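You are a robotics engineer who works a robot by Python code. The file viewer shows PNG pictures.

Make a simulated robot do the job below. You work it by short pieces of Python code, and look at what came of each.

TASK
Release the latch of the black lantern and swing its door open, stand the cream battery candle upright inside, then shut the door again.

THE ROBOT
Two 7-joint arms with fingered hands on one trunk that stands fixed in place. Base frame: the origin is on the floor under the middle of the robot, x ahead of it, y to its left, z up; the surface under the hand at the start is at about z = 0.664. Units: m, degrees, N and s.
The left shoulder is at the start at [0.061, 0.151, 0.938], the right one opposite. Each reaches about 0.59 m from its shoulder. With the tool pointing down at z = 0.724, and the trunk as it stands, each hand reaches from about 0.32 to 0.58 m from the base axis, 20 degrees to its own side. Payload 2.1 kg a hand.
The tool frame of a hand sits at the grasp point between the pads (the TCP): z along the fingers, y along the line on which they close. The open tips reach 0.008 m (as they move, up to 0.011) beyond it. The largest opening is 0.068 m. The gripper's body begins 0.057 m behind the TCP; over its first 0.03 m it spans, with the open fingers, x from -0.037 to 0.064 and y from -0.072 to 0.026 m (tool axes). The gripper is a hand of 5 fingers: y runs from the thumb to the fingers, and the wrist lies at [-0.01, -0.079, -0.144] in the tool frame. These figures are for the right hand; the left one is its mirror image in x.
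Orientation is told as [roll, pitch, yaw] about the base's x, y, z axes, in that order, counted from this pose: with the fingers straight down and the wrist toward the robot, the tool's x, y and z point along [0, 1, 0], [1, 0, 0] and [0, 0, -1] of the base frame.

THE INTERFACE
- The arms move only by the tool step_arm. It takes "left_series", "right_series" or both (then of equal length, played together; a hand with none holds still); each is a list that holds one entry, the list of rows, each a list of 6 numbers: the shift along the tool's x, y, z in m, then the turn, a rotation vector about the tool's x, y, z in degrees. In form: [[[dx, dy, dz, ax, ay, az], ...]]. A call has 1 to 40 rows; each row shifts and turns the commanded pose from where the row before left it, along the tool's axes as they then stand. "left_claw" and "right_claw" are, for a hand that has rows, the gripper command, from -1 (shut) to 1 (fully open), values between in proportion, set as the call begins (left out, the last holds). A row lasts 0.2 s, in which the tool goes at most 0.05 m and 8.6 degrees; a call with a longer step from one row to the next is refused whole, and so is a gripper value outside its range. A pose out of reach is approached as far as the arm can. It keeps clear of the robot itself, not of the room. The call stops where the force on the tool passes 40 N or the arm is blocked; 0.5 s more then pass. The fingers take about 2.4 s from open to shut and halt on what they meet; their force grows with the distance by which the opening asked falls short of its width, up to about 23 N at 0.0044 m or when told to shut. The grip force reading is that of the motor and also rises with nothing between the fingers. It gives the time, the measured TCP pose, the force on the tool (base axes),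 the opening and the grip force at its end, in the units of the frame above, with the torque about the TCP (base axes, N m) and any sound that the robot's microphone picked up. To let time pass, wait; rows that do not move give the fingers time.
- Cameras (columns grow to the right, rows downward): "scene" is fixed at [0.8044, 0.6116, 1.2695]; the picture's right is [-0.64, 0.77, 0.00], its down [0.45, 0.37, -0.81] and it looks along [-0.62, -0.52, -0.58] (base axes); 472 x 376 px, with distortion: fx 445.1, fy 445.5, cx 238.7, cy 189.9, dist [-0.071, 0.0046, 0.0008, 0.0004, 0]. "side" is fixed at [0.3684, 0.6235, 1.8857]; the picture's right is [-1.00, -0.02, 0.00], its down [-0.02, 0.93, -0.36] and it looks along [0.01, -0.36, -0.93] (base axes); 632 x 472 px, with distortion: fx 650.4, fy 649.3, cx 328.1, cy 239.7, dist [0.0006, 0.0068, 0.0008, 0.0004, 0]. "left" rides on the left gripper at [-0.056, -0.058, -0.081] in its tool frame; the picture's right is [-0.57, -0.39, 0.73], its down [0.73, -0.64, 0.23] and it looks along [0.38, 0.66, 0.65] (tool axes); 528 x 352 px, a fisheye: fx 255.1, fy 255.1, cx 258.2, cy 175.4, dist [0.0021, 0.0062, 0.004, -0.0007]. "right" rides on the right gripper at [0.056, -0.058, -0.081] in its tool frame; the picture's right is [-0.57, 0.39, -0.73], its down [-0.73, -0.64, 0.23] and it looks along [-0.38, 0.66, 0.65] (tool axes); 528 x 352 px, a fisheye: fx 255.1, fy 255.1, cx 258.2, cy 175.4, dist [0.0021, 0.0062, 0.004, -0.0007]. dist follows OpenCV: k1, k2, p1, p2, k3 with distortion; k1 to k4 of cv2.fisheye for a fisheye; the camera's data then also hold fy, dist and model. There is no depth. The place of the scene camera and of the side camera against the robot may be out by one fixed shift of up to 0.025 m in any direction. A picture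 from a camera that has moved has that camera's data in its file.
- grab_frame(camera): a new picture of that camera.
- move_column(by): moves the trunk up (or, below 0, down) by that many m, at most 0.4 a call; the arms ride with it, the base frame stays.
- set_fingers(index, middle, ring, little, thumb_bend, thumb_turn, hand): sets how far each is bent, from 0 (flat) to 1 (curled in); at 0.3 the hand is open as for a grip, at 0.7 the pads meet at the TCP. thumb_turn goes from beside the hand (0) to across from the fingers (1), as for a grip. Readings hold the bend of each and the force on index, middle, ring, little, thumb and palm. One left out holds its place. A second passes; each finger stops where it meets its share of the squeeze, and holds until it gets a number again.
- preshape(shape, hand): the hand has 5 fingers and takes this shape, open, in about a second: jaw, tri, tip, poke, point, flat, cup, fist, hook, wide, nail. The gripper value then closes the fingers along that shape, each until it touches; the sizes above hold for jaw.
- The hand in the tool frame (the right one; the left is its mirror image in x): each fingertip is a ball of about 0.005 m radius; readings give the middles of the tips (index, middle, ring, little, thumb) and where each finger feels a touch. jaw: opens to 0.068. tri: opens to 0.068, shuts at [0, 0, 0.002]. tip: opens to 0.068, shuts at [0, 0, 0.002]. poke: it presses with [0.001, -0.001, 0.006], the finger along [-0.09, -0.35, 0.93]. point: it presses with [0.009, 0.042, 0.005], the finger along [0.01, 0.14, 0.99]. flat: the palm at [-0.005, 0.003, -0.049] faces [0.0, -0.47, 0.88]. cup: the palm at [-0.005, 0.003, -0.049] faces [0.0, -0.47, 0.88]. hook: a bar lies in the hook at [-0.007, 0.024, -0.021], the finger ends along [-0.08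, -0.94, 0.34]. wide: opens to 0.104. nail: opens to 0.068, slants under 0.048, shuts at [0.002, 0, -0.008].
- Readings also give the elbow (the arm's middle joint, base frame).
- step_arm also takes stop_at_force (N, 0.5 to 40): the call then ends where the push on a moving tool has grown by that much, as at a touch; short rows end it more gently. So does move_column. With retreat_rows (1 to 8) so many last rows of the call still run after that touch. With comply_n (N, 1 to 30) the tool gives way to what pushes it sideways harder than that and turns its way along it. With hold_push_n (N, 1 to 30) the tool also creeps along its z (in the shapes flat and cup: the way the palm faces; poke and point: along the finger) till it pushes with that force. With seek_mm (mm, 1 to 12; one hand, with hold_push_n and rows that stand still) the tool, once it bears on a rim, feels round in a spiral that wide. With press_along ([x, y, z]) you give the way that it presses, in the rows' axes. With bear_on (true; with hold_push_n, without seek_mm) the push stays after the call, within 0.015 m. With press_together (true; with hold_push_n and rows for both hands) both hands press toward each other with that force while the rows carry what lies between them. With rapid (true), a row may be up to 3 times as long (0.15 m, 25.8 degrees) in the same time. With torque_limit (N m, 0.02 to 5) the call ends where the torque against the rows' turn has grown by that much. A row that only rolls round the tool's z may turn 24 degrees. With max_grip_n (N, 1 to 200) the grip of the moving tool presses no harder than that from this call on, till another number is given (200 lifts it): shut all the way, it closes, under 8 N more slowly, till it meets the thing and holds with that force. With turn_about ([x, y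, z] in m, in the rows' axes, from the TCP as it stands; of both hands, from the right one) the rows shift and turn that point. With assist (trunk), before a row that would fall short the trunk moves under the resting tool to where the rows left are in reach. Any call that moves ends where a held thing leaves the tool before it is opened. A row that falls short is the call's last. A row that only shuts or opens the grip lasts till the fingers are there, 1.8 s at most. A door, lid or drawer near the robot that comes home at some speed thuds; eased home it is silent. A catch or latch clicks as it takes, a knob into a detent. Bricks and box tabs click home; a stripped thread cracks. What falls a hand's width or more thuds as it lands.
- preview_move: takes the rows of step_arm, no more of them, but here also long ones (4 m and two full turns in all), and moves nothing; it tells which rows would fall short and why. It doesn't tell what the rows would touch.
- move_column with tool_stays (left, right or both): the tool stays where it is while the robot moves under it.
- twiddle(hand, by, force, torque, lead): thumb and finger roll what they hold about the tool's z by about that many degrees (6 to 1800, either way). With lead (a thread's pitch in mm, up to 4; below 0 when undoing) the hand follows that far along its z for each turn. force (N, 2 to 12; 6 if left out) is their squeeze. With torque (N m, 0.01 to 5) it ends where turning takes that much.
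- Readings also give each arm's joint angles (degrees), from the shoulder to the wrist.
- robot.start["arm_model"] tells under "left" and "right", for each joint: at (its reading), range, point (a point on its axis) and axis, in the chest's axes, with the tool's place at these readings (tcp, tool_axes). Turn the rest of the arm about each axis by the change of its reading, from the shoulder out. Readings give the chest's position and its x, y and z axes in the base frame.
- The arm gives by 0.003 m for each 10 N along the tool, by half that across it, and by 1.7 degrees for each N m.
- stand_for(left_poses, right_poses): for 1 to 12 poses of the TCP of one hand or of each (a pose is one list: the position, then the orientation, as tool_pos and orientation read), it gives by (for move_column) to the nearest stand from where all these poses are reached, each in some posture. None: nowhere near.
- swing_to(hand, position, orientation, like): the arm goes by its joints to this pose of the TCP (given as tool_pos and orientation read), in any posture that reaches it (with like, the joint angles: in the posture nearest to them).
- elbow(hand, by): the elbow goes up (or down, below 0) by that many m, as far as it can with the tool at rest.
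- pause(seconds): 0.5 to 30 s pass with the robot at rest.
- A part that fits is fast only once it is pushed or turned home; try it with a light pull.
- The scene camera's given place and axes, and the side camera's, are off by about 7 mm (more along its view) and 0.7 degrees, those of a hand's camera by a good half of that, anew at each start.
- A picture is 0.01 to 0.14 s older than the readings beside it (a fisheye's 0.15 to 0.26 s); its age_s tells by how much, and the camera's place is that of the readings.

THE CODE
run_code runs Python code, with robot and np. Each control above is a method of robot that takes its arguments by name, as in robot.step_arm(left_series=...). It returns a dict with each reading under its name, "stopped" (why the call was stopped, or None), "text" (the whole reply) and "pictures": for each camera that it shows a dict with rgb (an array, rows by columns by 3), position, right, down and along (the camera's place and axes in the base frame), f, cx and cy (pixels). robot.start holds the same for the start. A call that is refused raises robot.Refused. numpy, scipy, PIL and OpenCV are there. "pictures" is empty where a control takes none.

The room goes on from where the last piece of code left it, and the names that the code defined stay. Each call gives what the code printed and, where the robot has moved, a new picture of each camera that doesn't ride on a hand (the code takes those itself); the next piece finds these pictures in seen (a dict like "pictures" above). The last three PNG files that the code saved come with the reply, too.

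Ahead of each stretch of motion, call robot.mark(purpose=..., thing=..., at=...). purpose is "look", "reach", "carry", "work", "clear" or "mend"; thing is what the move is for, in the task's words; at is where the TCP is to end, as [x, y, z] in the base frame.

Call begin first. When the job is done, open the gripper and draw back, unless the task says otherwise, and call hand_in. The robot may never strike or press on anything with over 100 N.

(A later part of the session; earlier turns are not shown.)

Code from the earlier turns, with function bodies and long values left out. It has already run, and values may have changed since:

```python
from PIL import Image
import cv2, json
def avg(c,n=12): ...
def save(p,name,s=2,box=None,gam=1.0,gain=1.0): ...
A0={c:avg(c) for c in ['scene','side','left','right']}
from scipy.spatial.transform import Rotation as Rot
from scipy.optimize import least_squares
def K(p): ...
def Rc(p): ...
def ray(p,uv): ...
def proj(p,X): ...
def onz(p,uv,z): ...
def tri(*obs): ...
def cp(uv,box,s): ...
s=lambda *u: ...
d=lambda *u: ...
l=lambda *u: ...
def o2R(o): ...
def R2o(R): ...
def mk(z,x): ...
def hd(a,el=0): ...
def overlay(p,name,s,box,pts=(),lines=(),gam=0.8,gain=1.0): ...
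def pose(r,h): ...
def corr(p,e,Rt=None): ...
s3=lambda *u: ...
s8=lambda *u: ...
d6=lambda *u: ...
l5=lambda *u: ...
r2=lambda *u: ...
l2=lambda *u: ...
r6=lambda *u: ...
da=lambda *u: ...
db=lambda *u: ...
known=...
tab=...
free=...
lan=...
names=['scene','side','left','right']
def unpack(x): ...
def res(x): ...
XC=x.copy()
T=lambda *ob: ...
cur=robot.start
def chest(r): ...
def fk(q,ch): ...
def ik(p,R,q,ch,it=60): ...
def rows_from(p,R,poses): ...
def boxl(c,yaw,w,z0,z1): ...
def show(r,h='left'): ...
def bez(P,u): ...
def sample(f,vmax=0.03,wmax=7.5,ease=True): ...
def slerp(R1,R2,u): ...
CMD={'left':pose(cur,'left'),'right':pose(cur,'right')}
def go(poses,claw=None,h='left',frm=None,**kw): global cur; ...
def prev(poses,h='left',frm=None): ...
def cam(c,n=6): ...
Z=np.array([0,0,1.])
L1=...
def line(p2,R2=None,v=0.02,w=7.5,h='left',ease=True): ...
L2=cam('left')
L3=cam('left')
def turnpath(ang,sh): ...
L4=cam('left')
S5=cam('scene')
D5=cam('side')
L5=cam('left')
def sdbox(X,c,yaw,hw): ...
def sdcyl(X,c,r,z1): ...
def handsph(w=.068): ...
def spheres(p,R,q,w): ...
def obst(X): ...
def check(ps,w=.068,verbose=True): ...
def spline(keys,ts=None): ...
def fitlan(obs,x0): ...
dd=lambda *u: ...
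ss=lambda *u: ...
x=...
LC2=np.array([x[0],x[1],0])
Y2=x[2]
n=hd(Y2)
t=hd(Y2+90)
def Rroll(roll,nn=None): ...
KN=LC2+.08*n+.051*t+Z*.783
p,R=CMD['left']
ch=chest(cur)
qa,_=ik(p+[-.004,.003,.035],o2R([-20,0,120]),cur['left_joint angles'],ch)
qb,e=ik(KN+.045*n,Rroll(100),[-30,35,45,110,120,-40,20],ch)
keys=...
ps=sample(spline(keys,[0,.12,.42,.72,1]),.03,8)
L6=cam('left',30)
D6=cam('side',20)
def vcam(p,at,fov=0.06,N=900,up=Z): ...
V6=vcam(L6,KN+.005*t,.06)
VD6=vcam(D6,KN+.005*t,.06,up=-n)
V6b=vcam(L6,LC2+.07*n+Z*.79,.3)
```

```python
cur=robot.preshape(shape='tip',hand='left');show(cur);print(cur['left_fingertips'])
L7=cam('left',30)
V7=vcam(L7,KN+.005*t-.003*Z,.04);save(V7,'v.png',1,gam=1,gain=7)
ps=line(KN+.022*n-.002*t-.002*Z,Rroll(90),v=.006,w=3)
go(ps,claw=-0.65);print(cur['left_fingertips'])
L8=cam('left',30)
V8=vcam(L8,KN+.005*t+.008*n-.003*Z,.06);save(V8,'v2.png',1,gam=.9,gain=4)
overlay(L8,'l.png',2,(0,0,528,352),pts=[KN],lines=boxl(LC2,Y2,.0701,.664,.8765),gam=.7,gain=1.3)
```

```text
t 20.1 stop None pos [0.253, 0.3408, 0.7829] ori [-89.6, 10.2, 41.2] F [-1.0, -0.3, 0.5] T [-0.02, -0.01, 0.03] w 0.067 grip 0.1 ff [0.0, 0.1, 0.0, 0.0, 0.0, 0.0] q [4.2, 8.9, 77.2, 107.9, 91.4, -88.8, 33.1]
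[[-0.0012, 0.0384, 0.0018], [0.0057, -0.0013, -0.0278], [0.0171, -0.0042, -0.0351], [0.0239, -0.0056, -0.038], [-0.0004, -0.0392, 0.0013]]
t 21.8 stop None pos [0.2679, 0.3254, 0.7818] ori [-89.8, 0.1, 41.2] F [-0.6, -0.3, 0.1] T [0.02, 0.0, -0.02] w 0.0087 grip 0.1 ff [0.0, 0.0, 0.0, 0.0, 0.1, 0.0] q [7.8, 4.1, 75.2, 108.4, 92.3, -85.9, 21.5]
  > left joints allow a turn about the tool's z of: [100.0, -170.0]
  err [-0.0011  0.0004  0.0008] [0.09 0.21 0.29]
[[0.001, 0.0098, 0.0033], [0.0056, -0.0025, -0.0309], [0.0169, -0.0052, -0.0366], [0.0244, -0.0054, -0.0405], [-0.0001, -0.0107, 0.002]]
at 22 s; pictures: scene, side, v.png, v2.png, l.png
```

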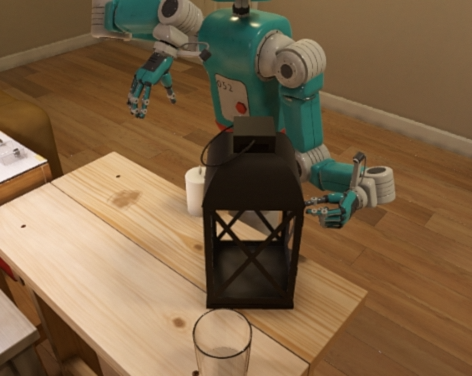

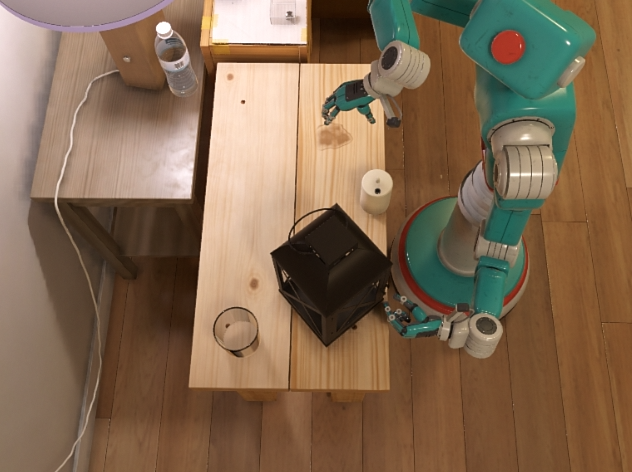

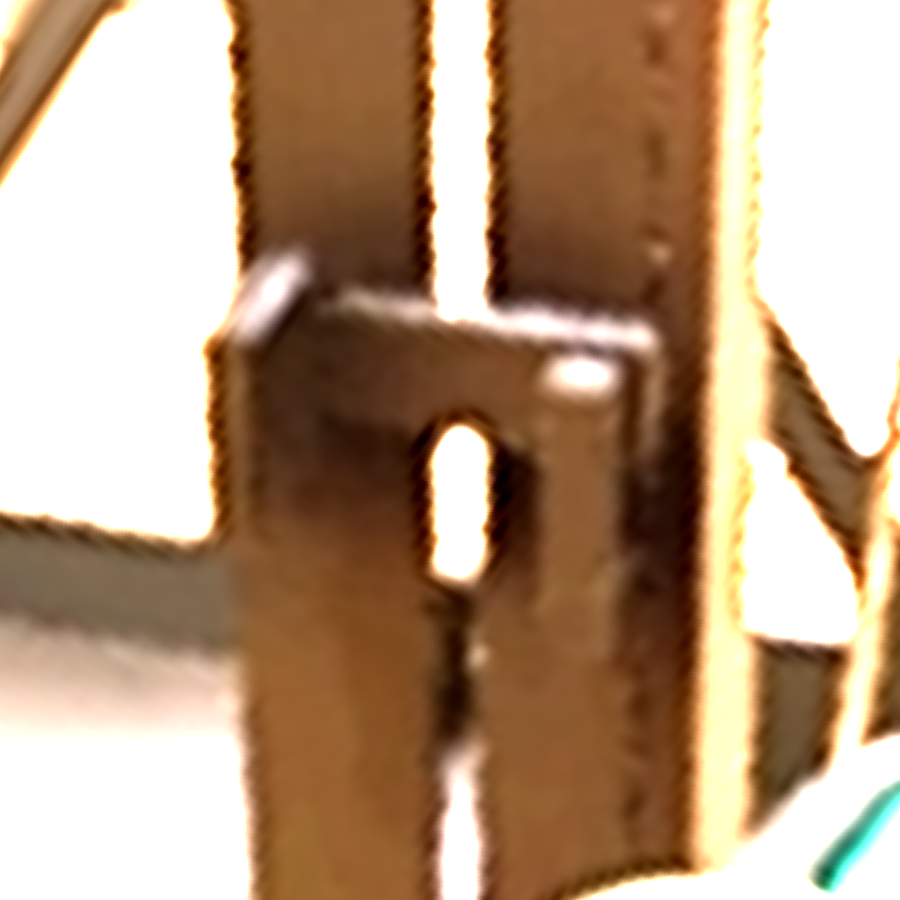

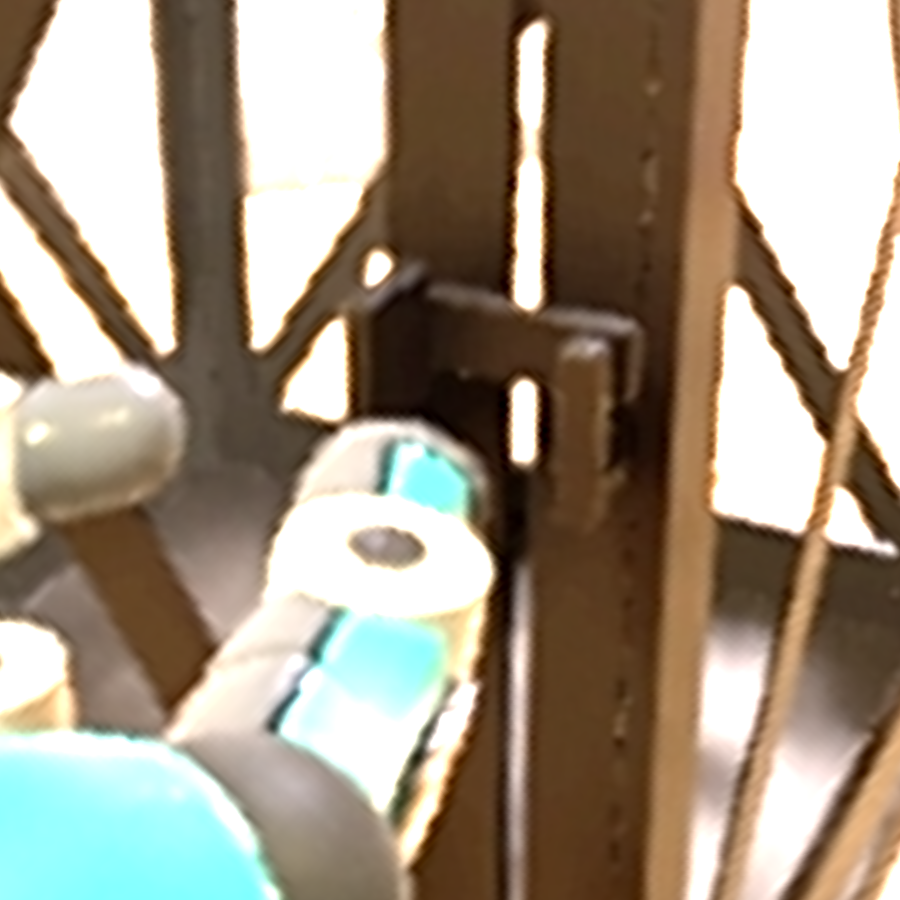

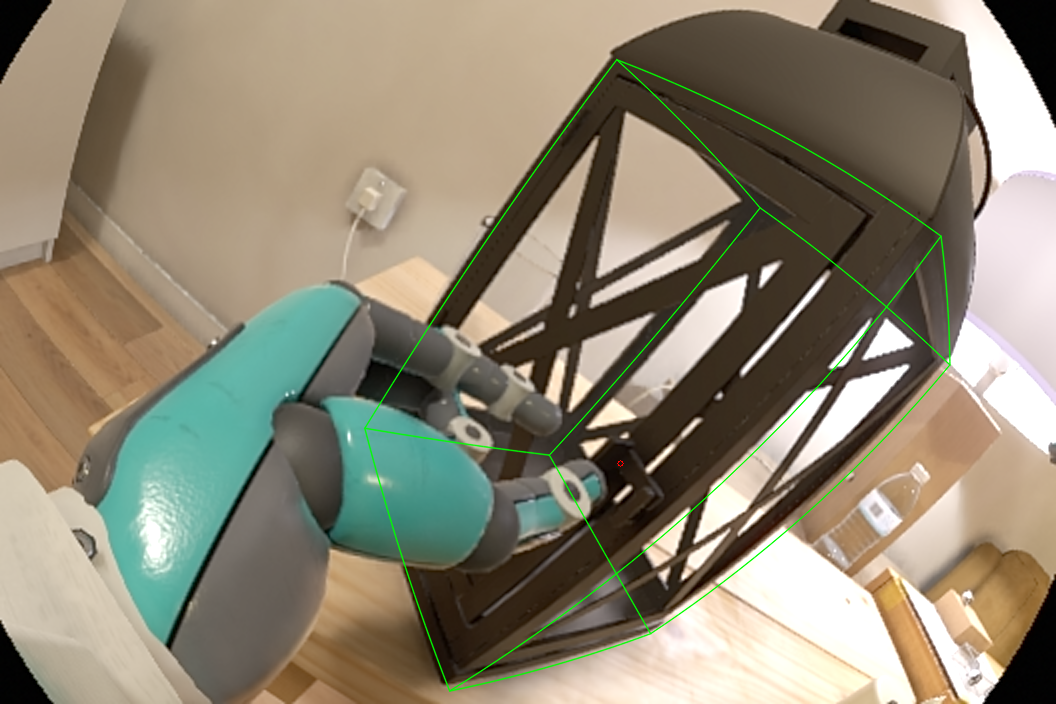

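```python
def sheet(items,name,hw=12,s=10,cols=4,gam=.7,gain=2):
    tiles=[];org=[]
    for lab,p,uv in items:
        x0=int(round(uv[0]))-hw;y0=int(round(uv[1]))-hw
        a=cv2.copyMakeBorder(p['f32'],40,40,40,40,cv2.BORDER_CONSTANT)[y0+40:y0+40+2*hw,x0+40:x0+40+2*hw]
        a=cv2.resize(a,None,fx=s,fy=s,interpolation=cv2.INTER_CUBIC);a=(255*np.clip(a*gain/255,0,1)**gam).astype(np.uint8).copy()
        cv2.putText(a,lab,(3,14),0,.5,(0,0,255),1);a[0]=0;a[:,0]=0;tiles.append(a);org.append((x0,y0))
    while len(tiles)%cols:tiles.append(tiles[0]*0)
    Image.fromarray(np.vstack([np.hstack(tiles[i:i+cols]) for i in range(0,len(tiles),cols)])).save(name)
    W=2*hw*s
    return lambda x,y:cp((x%W,y%W),org[int(y//W)*cols+int(x//W)],s)
def tipuv(Lx,i):
    p,R=pose(Lx['rd'],'left');return proj(Lx,p+R@np.array(Lx['rd']['left_fingertips'][i]))[0]
h2=lambda x,y:(x/2,y/2)
sh1=sheet([('7 e+-',L7,h2(686,62)),('7 e++',L7,h2(963,313)),('7 e-+',L7,h2(952,402)),('7 b++',L7,h2(468,634)),('7 b-+',L7,h2(664,592)),('7 t+-',L7,h2(924,32)),('7 t++',L7,h2(1033,103)),('7 win',L7,h2(696,128)),
('8 e+-',L8,h2(611,54)),('8 e++',L8,h2(941,229)),('8 e-+',L8,h2(946,363)),('8 b++',L8,h2(450,689)),('8 b-+',L8,h2(648,630)),('8 win',L8,h2(624,110)),('7 dtr',L7,h2(908,297)),('8 dtr',L8,h2(872,215))],'a.png',gain=1.3)
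sh2=sheet([('1 t+-',L1,h2(612,326)),('1 t++',L1,h2(460,444)),('1 e--',L1,h2(916,550)),('2 t+-',L2,h2(573,270)),('2 e--',L2,h2(935,539)),('1 k1',L1,h2(791,389)),('7 tabl',L7,h2(466,207)),('8 tabl',L8,h2(417,257))],'b.png',gain=1.2)
sh3=sheet([('7 idx',L7,tipuv(L7,0)),('7 th',L7,tipuv(L7,4)),('6 idx',L6,tipuv(L6,0)),('6 th',L6,tipuv(L6,4)),('8 idx',L8,tipuv(L8,0)),('8 th',L8,tipuv(L8,4))],'c.png',hw=20,s=8,cols=3,gain=1.5)
for Lx in (L7,L6,L8):print(tipuv(Lx,0),tipuv(Lx,4))
for Lx in (L1,L2,L5,L7,L8):
    p,R=pose(Lx['rd'],'left');print(R.T@(Lx['raw']['position']-p),R.T@Lx['raw']['along'],R.T@Lx['raw']['right'])
```

```text
[250.8509 171.3408] [323.618  299.4881]
[266.3483 182.1715] [307.489  269.3732]
[271.2054 213.7519] [290.4481 245.9148]
[-0.0529 -0.0575 -0.0814] [0.3775 0.6618 0.6477] [-0.5687 -0.3865  0.7262]
[-0.0553 -0.0564 -0.0815] [0.3758 0.6637 0.6468] [-0.5668 -0.3875  0.727 ]
[-0.0564 -0.0573 -0.0808] [0.3751 0.6637 0.6472] [-0.5672 -0.3879  0.7264]
[-0.0544 -0.0572 -0.0835] [0.3779 0.6622 0.6471] [-0.5666 -0.3874  0.7273]
[-0.0544 -0.0566 -0.0822] [0.3767 0.6634 0.6465] [-0.5649 -0.3887  0.728 ]
at 22 s; pictures: a.png, b.png, c.png
```

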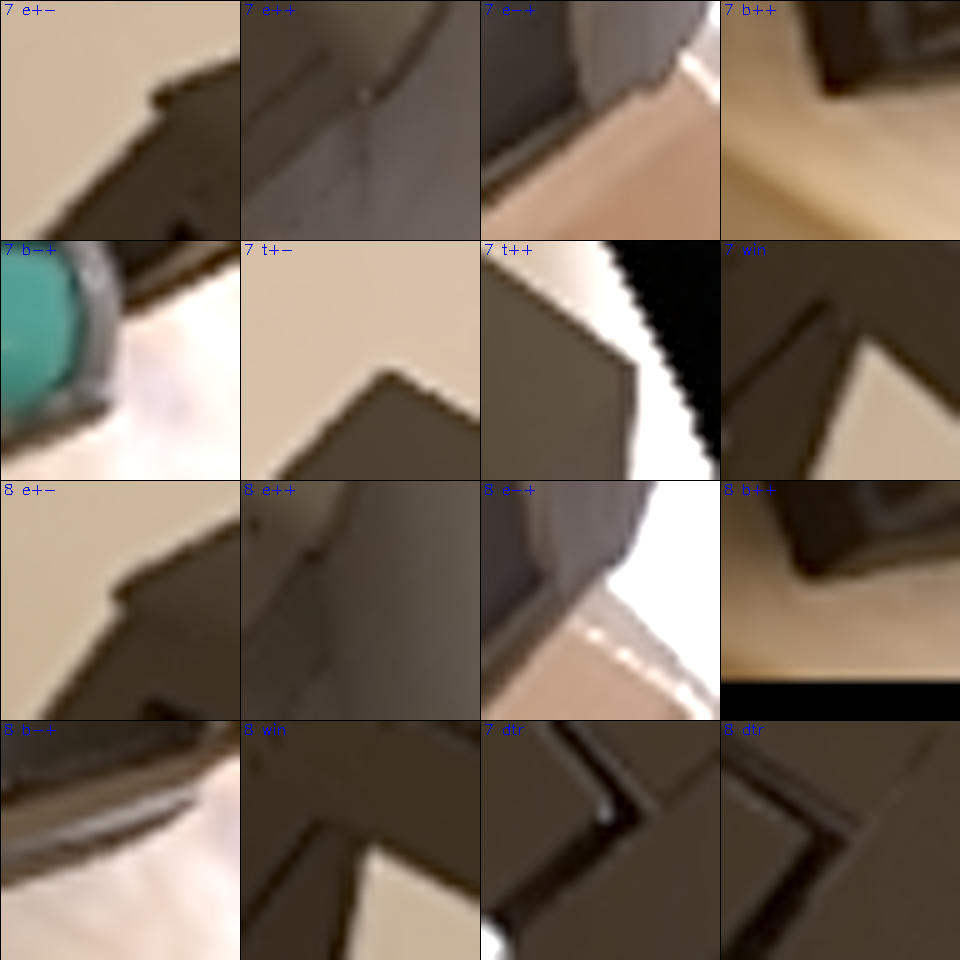

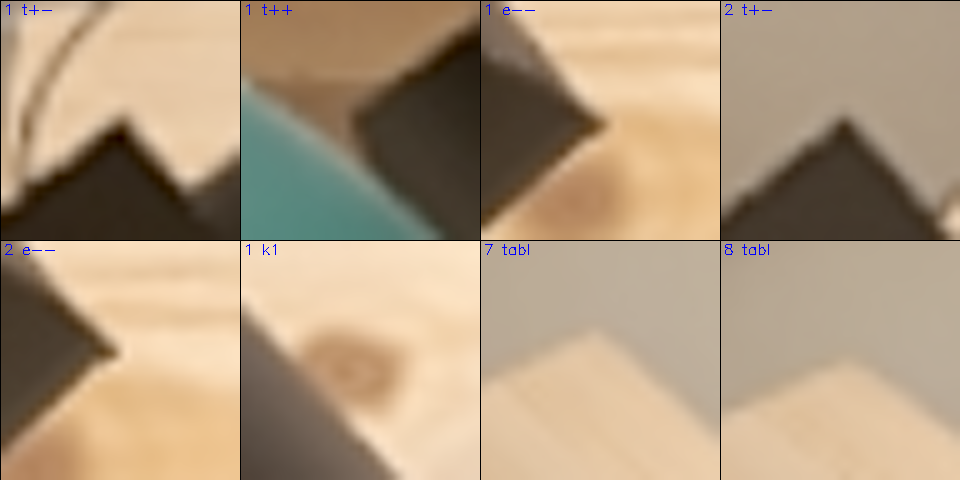

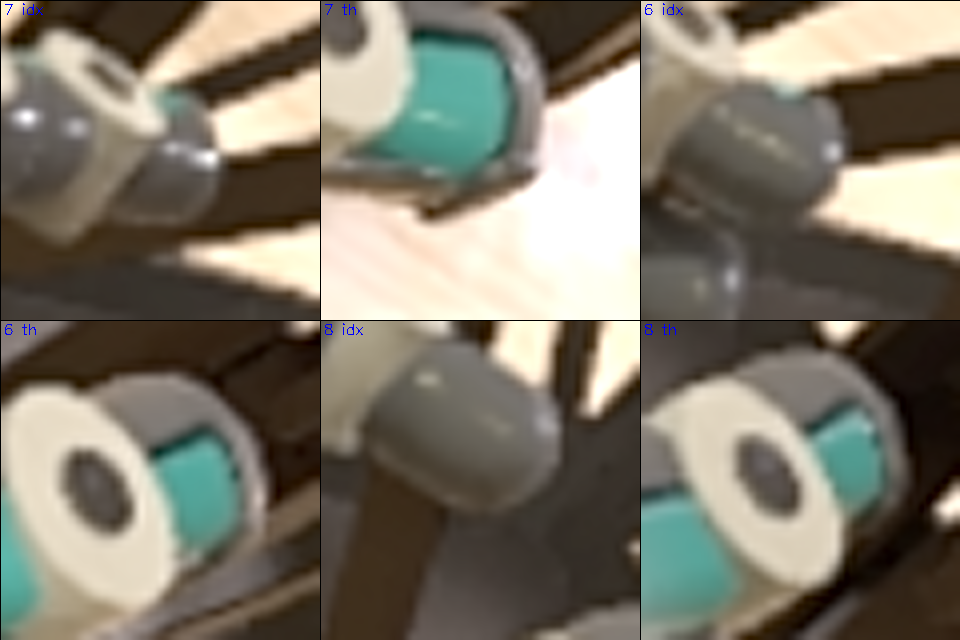

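```python
L0=dict(raw=A0['left'],rd=robot.start)
views={'0':L0,'1':L1,'2':L2,'7':L7,'8':L8}
allv=[L0,L1,L2,L3,L4,L5,L6,L7,L8]
cin=np.mean([pose(v['rd'],'left')[1].T@(v['raw']['position']-pose(v['rd'],'left')[0]) for v in allv],0);print(cin)
CIN=np.array([-.056,-.058,-.081]);RIN=Rot.from_matrix([pose(v['rd'],'left')[1].T@Rc(v['raw']) for v in allv]).mean().as_matrix()
def toolest(v):
    p,R=pose(v['rd'],'left');R2=Rc(v['raw'])@RIN.T;Rm=slerp(R,R2,.5);p2=v['raw']['position']-Rm@CIN
    return (p+p2)/2,Rm
def handcam(v,e,dl=np.zeros(6)):
    p,R=toolest(v);p=p+dl[:3];R=Rot.from_rotvec(dl[3:]).as_matrix()@R
    q=dict(v['raw']);q['position']=p+R@CIN;q['right'],q['down'],q['along']=(R@RIN).T
    q=corr(q,e);q['tool']=(p,R);q['rd']=v['rd'];q['raw']=v['raw'];return q
def v2raw(V,Lx,uv): o,d=ray(V,uv);return proj(Lx,o+d)[0]
lan1=[(k,c,uv) for k,ob in lan for c,uv in ob if not(c=='left' and k[2]=='e')]+[((1,-1,'t'),'1',sh2(123,117)),((1,1,'t'),'1',sh2(348,116)),((-1,-1,'e'),'1',sh2(610,124)),((1,-1,'t'),'2',sh2(845,115)),((-1,-1,'e'),'2',sh2(122,353)),
((1,1,'t'),'left',cp((66,487),(155,0),6)),((1,-1,'t'),'left',cp((184,174),(155,0),6)),((-1,1,'t'),'left',cp((259,347),(155,0),6))]
lan2=[((-1,-1,'e'),'side',dd(92,351)),((1,-1,'e'),'side',dd(427,737)),((1,1,'e'),'side',dd(826,411)),((1,-1,'b'),'side',dd(428,911)),((1,1,'b'),'side',dd(772,626)),((-1,-1,'b'),'scene',ss(144,914)),((1,-1,'b'),'scene',ss(495,914)),((-1,-1,'e'),'scene',ss(127,506)),((1,-1,'e'),'scene',ss(543,509)),
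((1,-1,'e'),'7',sh1(150,103)),((1,1,'e'),'7',sh1(365,105)),((1,1,'b'),'7',sh1(823,99)),((1,-1,'t'),'7',sh1(388,367)),((1,1,'t'),'7',sh1(636,368)),((1,-1,'e'),'8',sh1(112,598)),((1,1,'e'),'8',sh1(318,565)),((1,1,'b'),'8',sh1(803,584))]
lat={'tabfront':[('7',v2raw(V7,L7,(238,333))),('8',v2raw(V8,L8,(362,302)))],'tabback':[('7',v2raw(V7,L7,(298,256))),('8',v2raw(V8,L8,(416,262)))],'keeper':[('7',v2raw(V7,L7,(583,374))),('8',v2raw(V8,L8,(584,348)))],'barend':[('7',v2raw(V7,L7,(656,338))),('8',v2raw(V8,L8,(640,325)))],
'win':[('7',sh1(864,335)),('8',sh1(369,842))],'dtr':[('7',sh1(614,817)),('8',sh1(815,835))]}
tipo=[(L7,0,sh3(150,157)),(L7,4,sh3(450,95)),(L6,0,sh3(768,155)),(L6,4,sh3(175,468)),(L8,0,sh3(481,435)),(L8,4,sh3(818,440))]
N0=len(XC)
def unpack2(x):
    cams=unpack(x)
    for i,(k,v) in enumerate(views.items()):cams[k]=handcam(v,x[15:21],x[N0+3+6*i:N0+9+6*i])
    cams['left']=cams['0'];return cams
def res2(x):
    cams=unpack2(x);r=[x[:3]/0.015]
    for i in range(4):
        e=x[3+6*i:9+6*i];k=1 if i<2 else .55
        r+= [e[:3]/(np.array([.004,.004,.006])*k),e[3:]/np.radians(.45*k)]
    for i in range(5): r.append(x[N0+3+6*i:N0+9+6*i]/np.r_[[.0006]*3,[.002]*3])
    cx,cy,yaw,zt,we,wb,wt,ze,ztop=x[27:36];r.append([(zt-0.664)/0.002])
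    for X,(c,uv) in known: r.append((proj(cams[c],X)[0]-uv)/1.0)
    for (cx,cy,yaw),ob in ((x[27:30],lan1),(x[N0:N0+3],lan2)):
        for (a,b,k),c,uv in ob:
            w,z={'e':(we,ze),'b':(wb,zt),'t':(wt,ztop)}[k];X=np.array([cx,cy,z])+w*(a*hd(yaw)+b*hd(yaw+90))
            r.append((proj(cams[c],X)[0]-uv)/0.6)
    j=36
    for k,ob in tab.items():
        X=np.r_[x[j:j+2],zt];j+=2
        for c,uv in ob:r.append((proj(cams[c],X)[0]-uv)/0.5)
    for c,uv in free['btn']:r.append((proj(cams[c],x[j:j+3])[0]-uv)/0.5)
    j=N0+33
    for k,ob in lat.items():
        for c,uv in ob:r.append((proj(cams[c],x[j:j+3])[0]-uv)/0.4)
        j+=3
    for v,i,uv in tipo:
        c=cams['8'];p,R=c['tool'];r.append((proj(c,p+R@np.array(v['rd']['left_fingertips'][i]))[0]-uv)/1.6)
    return np.concatenate(r)
x0=np.r_[XC,LC2[:2],Y2,np.zeros(30),np.concatenate([tri(*[(views[c],uv) for c,uv in ob])[0] for ob in lat.values()])]
sol2=least_squares(res2,x0,loss='soft_l1',x_scale='jac',max_nfev=40);x=sol2.x
print(x[:3],x[3:27].reshape(4,6),x[27:36],x[N0-3:N0],x[N0:N0+3],x[N0+3:N0+33].reshape(5,6),sep='\n');print(res2(x).round(1))
C2=unpack2(x);LC2=np.array([*x[N0:N0+2],0]);Y2=x[N0+2];n=hd(Y2);t=hd(Y2+90)
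def loc(X): d=X-LC2;return np.array([d@n,d@t,d[2]])
def W(a,b,z): return LC2+a*n+b*t+z*Z
def onn(c,uv,a): o,d=ray(c,uv);return o+d*(a-(o-LC2)@n)/(d@n)
for i,k in enumerate(lat):print(k,loc(x[N0+33+3*i:N0+36+3*i]))
print('tool',loc(C2['8']['tool'][0]),'cmd',loc(CMD['left'][0]),'meas',loc(pose(cur,'left')[0]))
```

```text
[-0.0542 -0.0572 -0.0815]
[ 0.0039  0.0086 -0.0154]
[[-0.0002  0.0041  0.0012 -0.001   0.0011 -0.0151]
 [ 0.0008 -0.0008 -0.005  -0.0034 -0.0001  0.0052]
 [-0.0023  0.0013 -0.0021 -0.0043 -0.0012  0.0022]
 [ 0.0028  0.0017 -0.0087  0.0027  0.0069 -0.0068]]
[ 0.3734  0.3033 39.5542  0.6637  0.0707  0.0718  0.0281  0.8763  0.9636]
[0.2868 0.0999 0.7525]
[  0.3733   0.2816 130.7352]
[[-0.     -0.      0.0002 -0.0004  0.0008  0.0003]
 [ 0.001   0.0001 -0.0013  0.0006 -0.0005  0.0003]
 [ 0.0004 -0.0001 -0.0004  0.0011  0.0002 -0.0005]
 [-0.0003 -0.0005  0.0007 -0.0001  0.0003 -0.0004]
 [-0.0003 -0.0003  0.0003 -0.0006  0.0002 -0.0002]]
[ 0.3  0.6 -1.  -0.   1.   0.2 -0.1  0.1 -1.9  0.2 -0.2 -0.8 -0.4 -0.   0.7 -1.1  0.6 -0.6 -1.  -0.3  0.5  1.3  0.8 -2.7  0.6  1.6 -1.6 -0.  -0.   0.4 -0.2
  0.4  0.2  1.7  0.1 -2.1  0.3 -0.2  0.2  0.6 -0.2 -0.7  0.5  0.1 -0.3 -0.4 -0.8  1.2 -0.   0.1 -0.2 -0.5 -0.5  0.6 -0.3  0.1 -0.1 -0.1  0.2  0.5 -0.4 -0.5
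  0.4  0.2 -0.2  0.  -0.5 -0.6 -1.1 -0.6 -1.1  0.3  0.2 -0.1 -0.9 -0.8  0.1 -1.5  0.1  0.6 -1.1  0.6 -0.1  1.4 -0.5  1.7  0.6 -0.  -0.2 -1.1 -0.8  0.6  0.4
  0.4 -2.   6.4 -0.7  0.5  0.   0.2  4.8  0.4 -0.2 -0.2 -0.2  0.4  0.2  1.1  0.2  0.4 -0.1 -0.8  0.5  1.   1.   0.   0.7 -0.7 -0.5  1.6  0.3 -0.5  0.1 -0.3
 -0.4 -0.7  0.1 -0.7 -0.  -0.1  1.2  0.1 -2.1 -0.5  1.  -0.3 -1.5  0.1  0.6 -0.1  0.5  0.1 -0.5 -1.2  0.   0.3 -0.4  1.   0.3  0.4  0.3  0.3 -0.1  0.4  0.1
  0.5 -1.6  1.   0.4  0.3 -1.   0.2  0.  -0.2  0.8 -0.2  0.   0.6 -0.   0.3 -0.2  0.   0.3 -0.  -0.  -0.2  0.3  0.4  0.3 -0.9 -0.3  0.3  0.4 -0.2  0.3 -0.2
  0.2 -0.2  0.5 -0.   0.2 -0.   0.8 -0.1  0.4 -0.1 -0.2 -0.4  0.2 -1.2 -0.1 -0.6  0.2 -0.7  0.3 -0.1  0.  -1.5 -0.1 -0.1 -0.9 -0.   2.2 -0.1 -1.1 -1.7 -0.5
 -0.1  0.3  0.3  0.3  1.   0.2 -0.2 -0.3 -0.5 -0.2  0.2  0.2 -0.1 -0.2  0.1 -0.2  0.1  0.2 -0.1 -0.4  0.1  0.3 -0.2  0.4 -0.1 -0.3  0.2  0.3 -0.1 -0.2  0.1
 -0.3 -0.   0.2 -0.  -0.9 -1.7 -0.1  2.8  0.7  0.3 -3.7  0.6 -1.   0.2 -2.5 -0.6]
tabfront [0.0865 0.0534 0.7879]
tabback [0.0779 0.0529 0.7876]
keeper [0.0791 0.0663 0.7843]
barend [0.0739 0.0683 0.7842]
win [ 0.0689 -0.0423  0.8578]
dtr [0.0744 0.0586 0.8672]
tool [0.1025 0.051  0.7813] cmd [0.1009 0.0508 0.781 ] meas [0.1019 0.0513 0.7818]
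at 22 s; pictures: none, as the robot has not moved
```

```python
XC2=x.copy();EH=x[15:21]
def fixed(p,c):
    i=names.index(c);q=corr(p['raw'] if 'raw' in p else p,XC2[3+6*i:9+6*i]);q['position']=q['position']+XC2[:3];return q
def cam(c,n=10):
    p=avg(c,n);v=dict(raw=p,rd={k:v for k,v in cur.items() if k!='pictures'})
    if c=='left':return handcam(v,EH)
    if c=='right':return corr(p,XC2[21:27])
    return fixed(p,c)
for k,ob in lat.items():
    for a in ((.069,) if k in('win','dtr') else (.072,.076,.080,.084)):print(k,a,[loc(onn(C2[c],uv,a)) for c,uv in ob])
def rect(c,a,name,t0=-.085,t1=.085,z0=.655,z1=.89,s=4500,gain=3,gam=.8):
    T_,Z_=np.meshgrid(np.arange(t0,t1,1/s),np.arange(z1,z0,-1/s));X=LC2+a*n+T_.reshape(-1,1)*t+Z_.reshape(-1,1)*Z
    uv=proj(c,X).reshape(*T_.shape,2).astype(np.float32);im=cv2.remap(c['f32'],uv[...,0],uv[...,1],cv2.INTER_CUBIC)
    im=(255*np.clip(im*gain/255,0,1)**gam).astype(np.uint8).copy()
    for tt in np.arange(-.08,.081,.01):u=int((tt-t0)*s);cv2.line(im,(u,0),(u,10),(255,0,0));cv2.putText(im,'%d'%round(tt*1000),(u-10,24),0,.4,(0,0,255))
    for zz in np.arange(.66,.89,.01):v=int((z1-zz)*s);cv2.line(im,(0,v),(10,v),(255,0,0));cv2.putText(im,'%d'%round(zz*1000),(12,v+4),0,.4,(0,0,255))
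    Image.fromarray(im).save(name);return im
# first-pose cameras carried into the present lantern pose
Rz=Rot.from_rotvec(Z*np.radians(Y2-x[29])).as_matrix();LC1=np.array([x[27],x[28],0])
def moved(c):
    q=dict(c);q['position']=LC2+Rz@(c['position']-LC1)
    for k in('right','down','along'):q[k]=Rz@c[k]
    return q
Sm=moved(fixed(A0['scene'],'scene'));Dm=moved(fixed(A0['side'],'side'));Dn=fixed(D6,'side')
Image.fromarray(np.hstack([rect(C2['7'],.069,'a.png'),rect(Sm,.069,'a.png')])).save('a.png')
def bx(a0,a1,b0,b1,z0,z1):
    c=[[a,b,z] for a in(a0,a1) for b in(b0,b1) for z in(z0,z1)]
    return [(W(*c[i]),W(*c[j])) for i in range(8) for j in range(i) if bin(i^j).count('1')==1]
LM=bx(.075,.084,.0507,.0527,.777,.787)+bx(.073,.0745,.05,.068,.779,.7843)+bx(.069,.077,.064,.067,.773,.7835)
ims=[overlay(vcam(c,W(.077,.056,.781),.045,500,up),'b.png',1,(0,0,500,500),lines=LM,gain=g) for c,up,g in((C2['7'],Z,5),(C2['8'],Z,5),(Sm,Z,4),(Dm,-n,3),(Dn,-n,3))]
ims.append(save(vcam(Dm,W(.077,.056,.781),.045,500,-n),'b.png',1,gain=3,gam=.8))
Image.fromarray(np.vstack([np.hstack(ims[:3]),np.hstack(ims[3:])])).save('b.png')
```

```text
tabfront 0.072 [array([0.072 , 0.0476, 0.7806]), array([0.072 , 0.0451, 0.7808])]
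tabfront 0.076 [array([0.076 , 0.0492, 0.7826]), array([0.076 , 0.0474, 0.7828])]
tabfront 0.08 [array([0.08  , 0.0508, 0.7846]), array([0.08  , 0.0497, 0.7847])]
tabfront 0.084 [array([0.084 , 0.0524, 0.7866]), array([0.084 , 0.052 , 0.7867])]
tabback 0.072 [array([0.072 , 0.0507, 0.785 ]), array([0.072 , 0.0497, 0.7849])]
tabback 0.076 [array([0.076 , 0.0522, 0.7868]), array([0.076 , 0.0519, 0.7867])]
tabback 0.08 [array([0.08  , 0.0537, 0.7887]), array([0.08  , 0.054 , 0.7885])]
tabback 0.084 [array([0.084 , 0.0552, 0.7905]), array([0.084 , 0.0562, 0.7903])]
keeper 0.072 [array([0.072 , 0.0644, 0.7809]), array([0.072 , 0.0634, 0.7808])]
keeper 0.076 [array([0.076 , 0.0655, 0.7829]), array([0.076 , 0.065 , 0.7827])]
keeper 0.08 [array([0.08  , 0.0666, 0.7849]), array([0.08  , 0.0667, 0.7847])]
keeper 0.084 [array([0.084 , 0.0677, 0.7868]), array([0.084 , 0.0684, 0.7867])]
barend 0.072 [array([0.072 , 0.0677, 0.7832]), array([0.072 , 0.0675, 0.7834])]
barend 0.076 [array([0.076 , 0.0688, 0.7851]), array([0.076 , 0.0691, 0.7853])]
barend 0.08 [array([0.08  , 0.0698, 0.787 ]), array([0.08  , 0.0706, 0.7871])]
barend 0.084 [array([0.084 , 0.0708, 0.7889]), array([0.084 , 0.0721, 0.789 ])]
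win 0.069 [array([ 0.069 , -0.0423,  0.8577]), array([ 0.069 , -0.0421,  0.8578])]
dtr 0.069 [array([0.069 , 0.0569, 0.868 ]), array([0.069 , 0.056 , 0.8687])]
at 22 s; pictures: a.png, b.png
```

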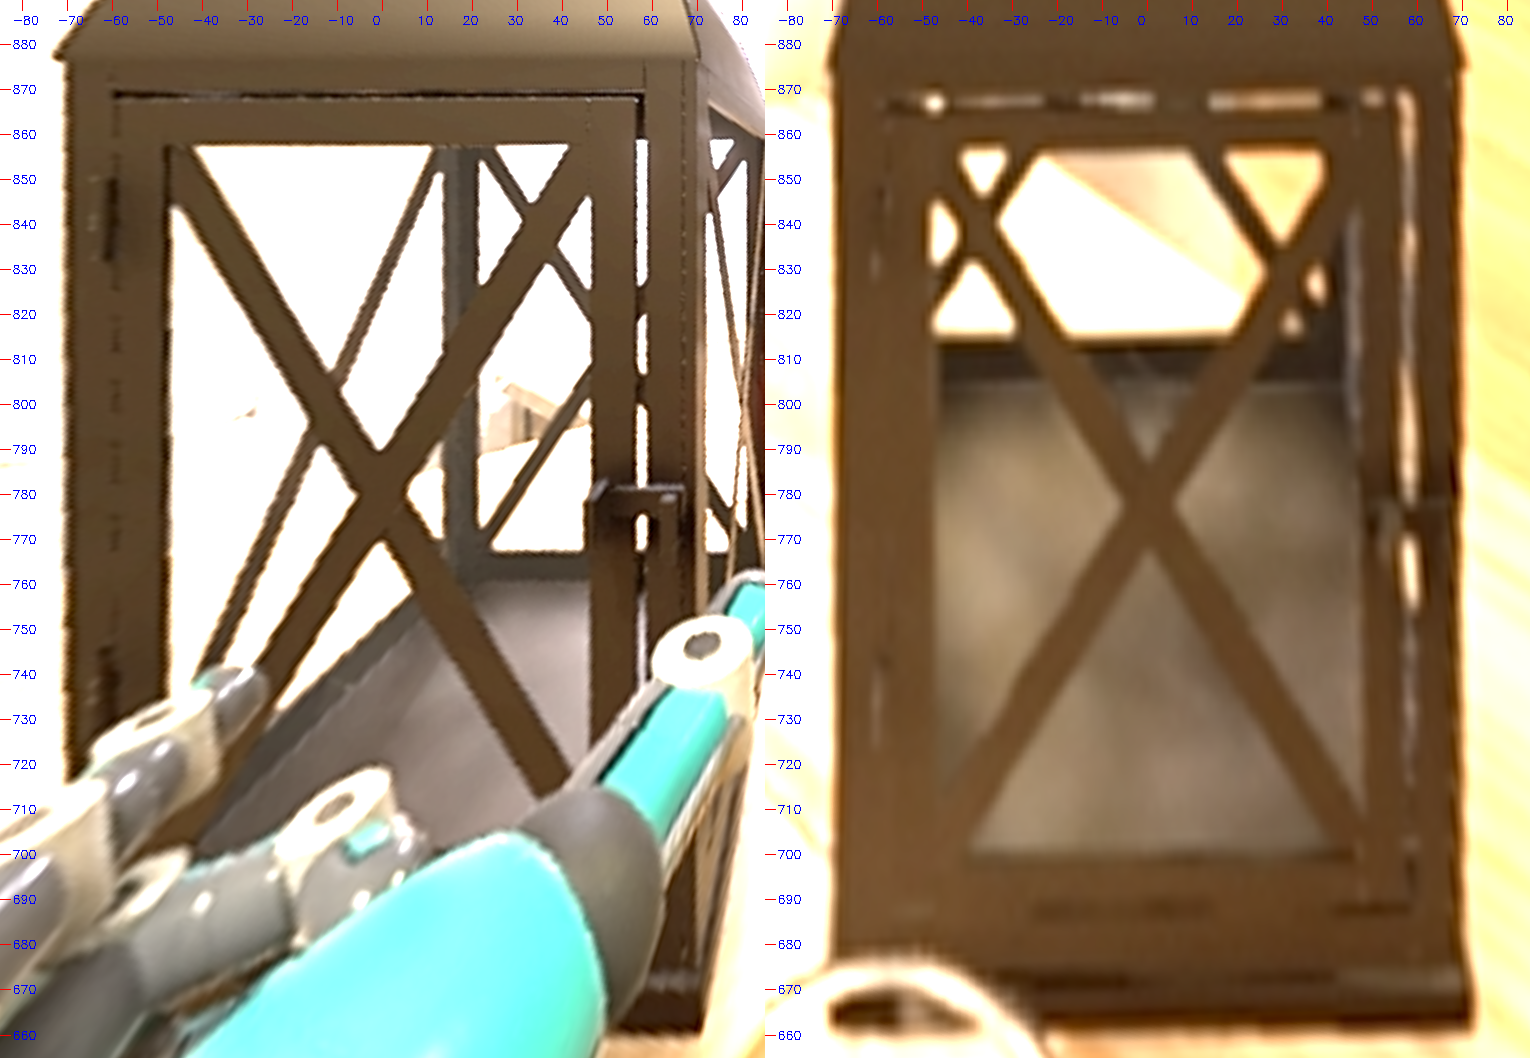

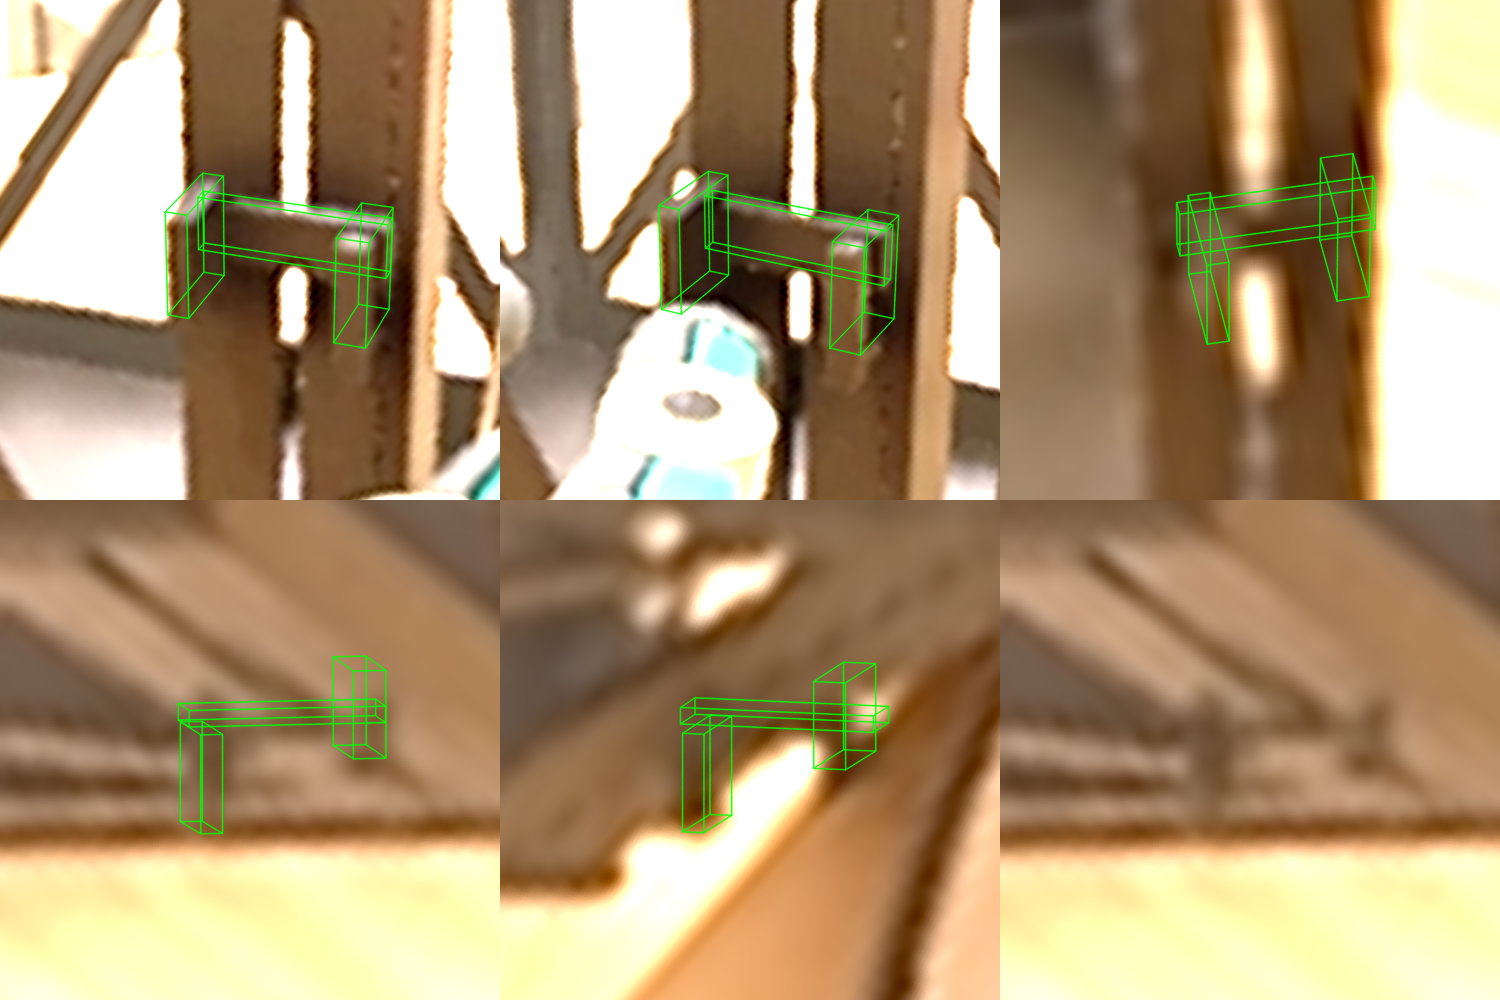

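```python
def touches(r=None):
    r=r or cur;p,R=pose(r,'left')
    print(' tcp',loc(p),'cmd',loc(CMD['left'][0]),'idx',loc(p+R@np.array(r['left_fingertips'][0])),'thumb',loc(p+R@np.array(r['left_fingertips'][4])),'F',np.array(r.get('left_mean force',r['left_contact_force']))@np.c_[n,t,Z])
def look(at,fov=.05,lines=(),gain=4,name='v.png'):
    c=cam('left',20);print(' est tool',loc(c['tool'][0]))
    V=vcam(c,at,fov,700);a=overlay(V,name,1,(0,0,700,700),lines=lines,gain=gain,gam=.9);b=save(V,name,1,gain=gain,gam=.9)
    Image.fromarray(np.hstack([b,a])).save(name);return c,V
R90=Rroll(90)
go(line(W(.089,.0512,.7812),R90,v=.004),claw=-0.76);touches()
go(line(W(.083,.0512,.7812),R90,v=.0012),stop_at_force=2.5);touches()
L9,V9=look(W(.08,.054,.781),lines=LM)
```

```text
t 23.0 stop None pos [0.2764, 0.3165, 0.7814] ori [-89.8, 0.1, 41.2] F [-0.1, 1.0, -0.6] T [-0.01, 0.03, 0.01] w 0.0062 grip 0.1 ff [0.0, 0.1, 0.0, 0.0, 0.0, 0.0] q [8.4, 2.3, 73.5, 110.3, 90.6, -84.8, 21.9]
  > left joints allow a turn about the tool's z of: [110.0, -170.0]
  err [-0.      0.0008  0.0002] [0.09 0.21 0.46]
 tcp [0.0896 0.0507 0.7814] cmd [0.089  0.0512 0.7812] idx [0.0862 0.0422 0.7817] thumb [0.0874 0.0599 0.7815] F [ 0.823  -0.5768 -0.6   ]
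t 24.6 stop None pos [0.2782, 0.3112, 0.7794] ori [-89.8, 0.2, 40.6] F [0.0, 0.7, 0.1] T [-0.03, 0.01, -0.03] w 0.0065 grip 0.0 ff [0.0, 0.1, 0.1, 0.0, 1.0, 0.1] q [8.6, 1.6, 72.6, 111.2, 90.1, -84.5, 22.1]
  > left_touch: [-, -, -, -, [-0.0035, -0.0126, 0.0052]]
  > left joints allow a turn about the tool's z of: [110.0, -180.0]
  err [-0.0021  0.0001 -0.0018] [ 0.02  0.28 -0.14]
 tcp [0.0844 0.0528 0.7794] cmd [0.083  0.0512 0.7812] idx [0.0809 0.0443 0.7797] thumb [0.083  0.0607 0.7793] F [ 0.5304 -0.4568  0.1   ]
 est tool [0.0846 0.0518 0.7795]
at 25 s; pictures: scene, side, v.png
```

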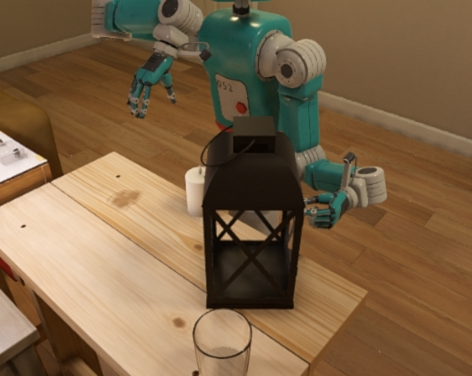

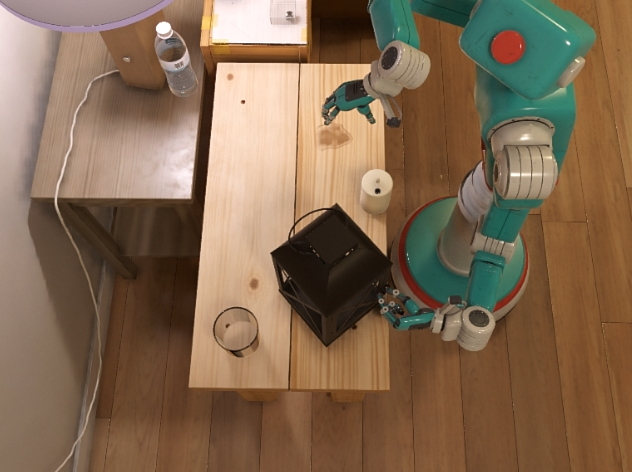

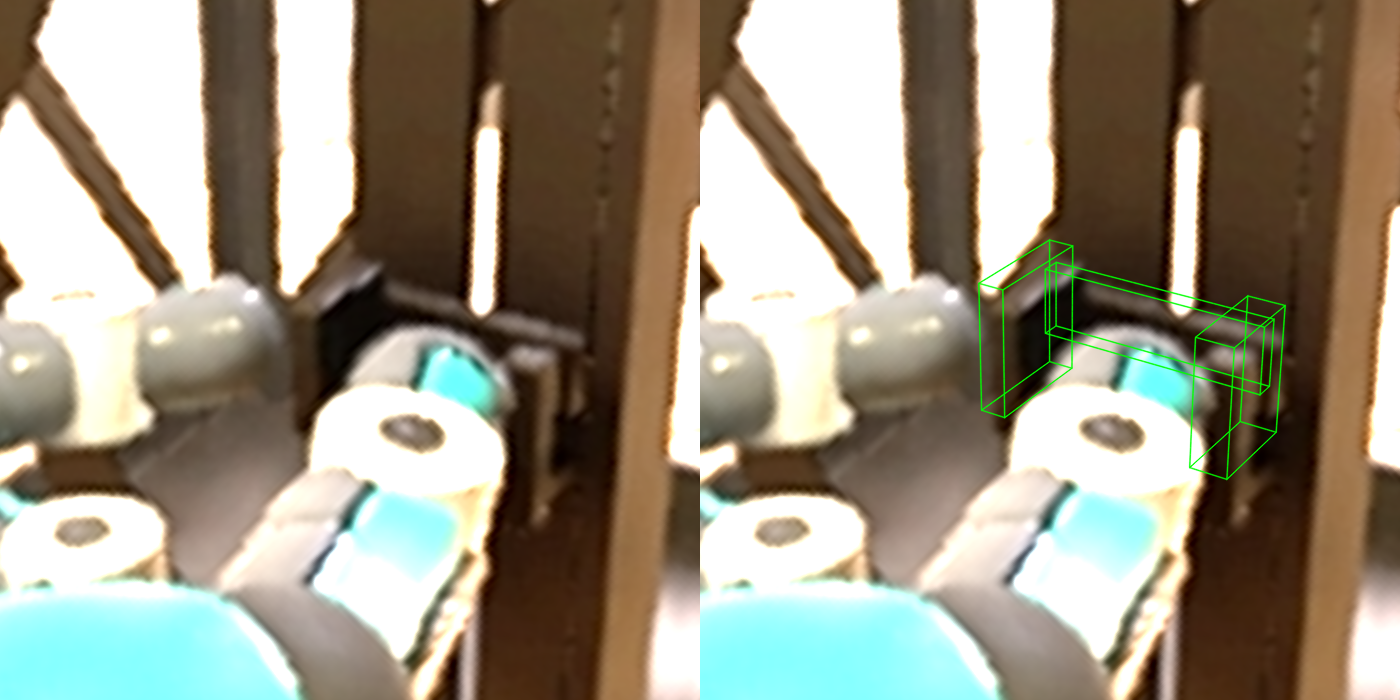

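```python
go([(W(.0825,.0503,.7812),R90),(W(.0815,.0503,.7812),R90)],stop_at_force=3);touches()
go([(W(.0813,.0510,.7812),R90),(W(.0813,.0515,.7812),R90)]+[(W(.0813,.0515,.7812),R90)]*3,claw=-1,max_grip_n=12);touches()
L10,V10=look(W(.08,.054,.781),lines=LM)
```

```text
t 25.2 stop None pos [0.2788, 0.3107, 0.7814] ori [-89.8, 0.2, 40.6] F [0.5, 0.7, 0.8] T [0.01, -0.01, -0.02] w 0.009 grip 0.1 ff [0.0, 0.0, 0.0, 0.0, 0.9, 0.1] q [8.8, 1.8, 72.3, 111.0, 89.9, -84.3, 22.2]
  > left_touch: [-, -, -, -, [-0.002, -0.0132, 0.0038]]
  > left joints allow a turn about the tool's z of: [110.0, -180.0]
  err [-0.0032  0.0001  0.0002] [ 0.02  0.28 -0.14]
 tcp [0.0837 0.0526 0.7814] cmd [0.0815 0.0503 0.7812] idx [0.0802 0.0442 0.7817] thumb [0.0821 0.0615 0.7816] F [ 0.2041 -0.8357  0.8   ]
t 26.7 stop None pos [0.2803, 0.31, 0.7796] ori [-89.8, 0.1, 40.7] F [1.0, 1.6, 0.8] T [-0.01, 0.03, 0.06] w 0.0001 grip 11.7 ff [11.5, 0.1, 0.1, 0.0, 10.9, 0.1] q [8.7, 1.2, 72.3, 111.5, 89.8, -84.2, 22.1]
  > left_mean force: [0.5, 0.63, 1.01]
  > left_touch: [[-0.0009, 0.0007, 0.0027], -, -, -, [-0.0002, -0.0015, 0.0017]]
  > right_mean force: [-0.2, -0.33, 0.05]
  > left joints allow a turn about the tool's z of: [110.0, -180.0]
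  err [-0.0009  0.0004 -0.0016] [ 0.09  0.21 -0.04]
 tcp [0.0822 0.052  0.7796] cmd [0.0813 0.0515 0.7812] idx [0.079  0.0492 0.7811] thumb [0.0801 0.0574 0.7798] F [ 0.1511 -0.79    1.01  ]
 est tool [0.0829 0.0514 0.7788]
at 27 s; pictures: scene, side, v.png
```

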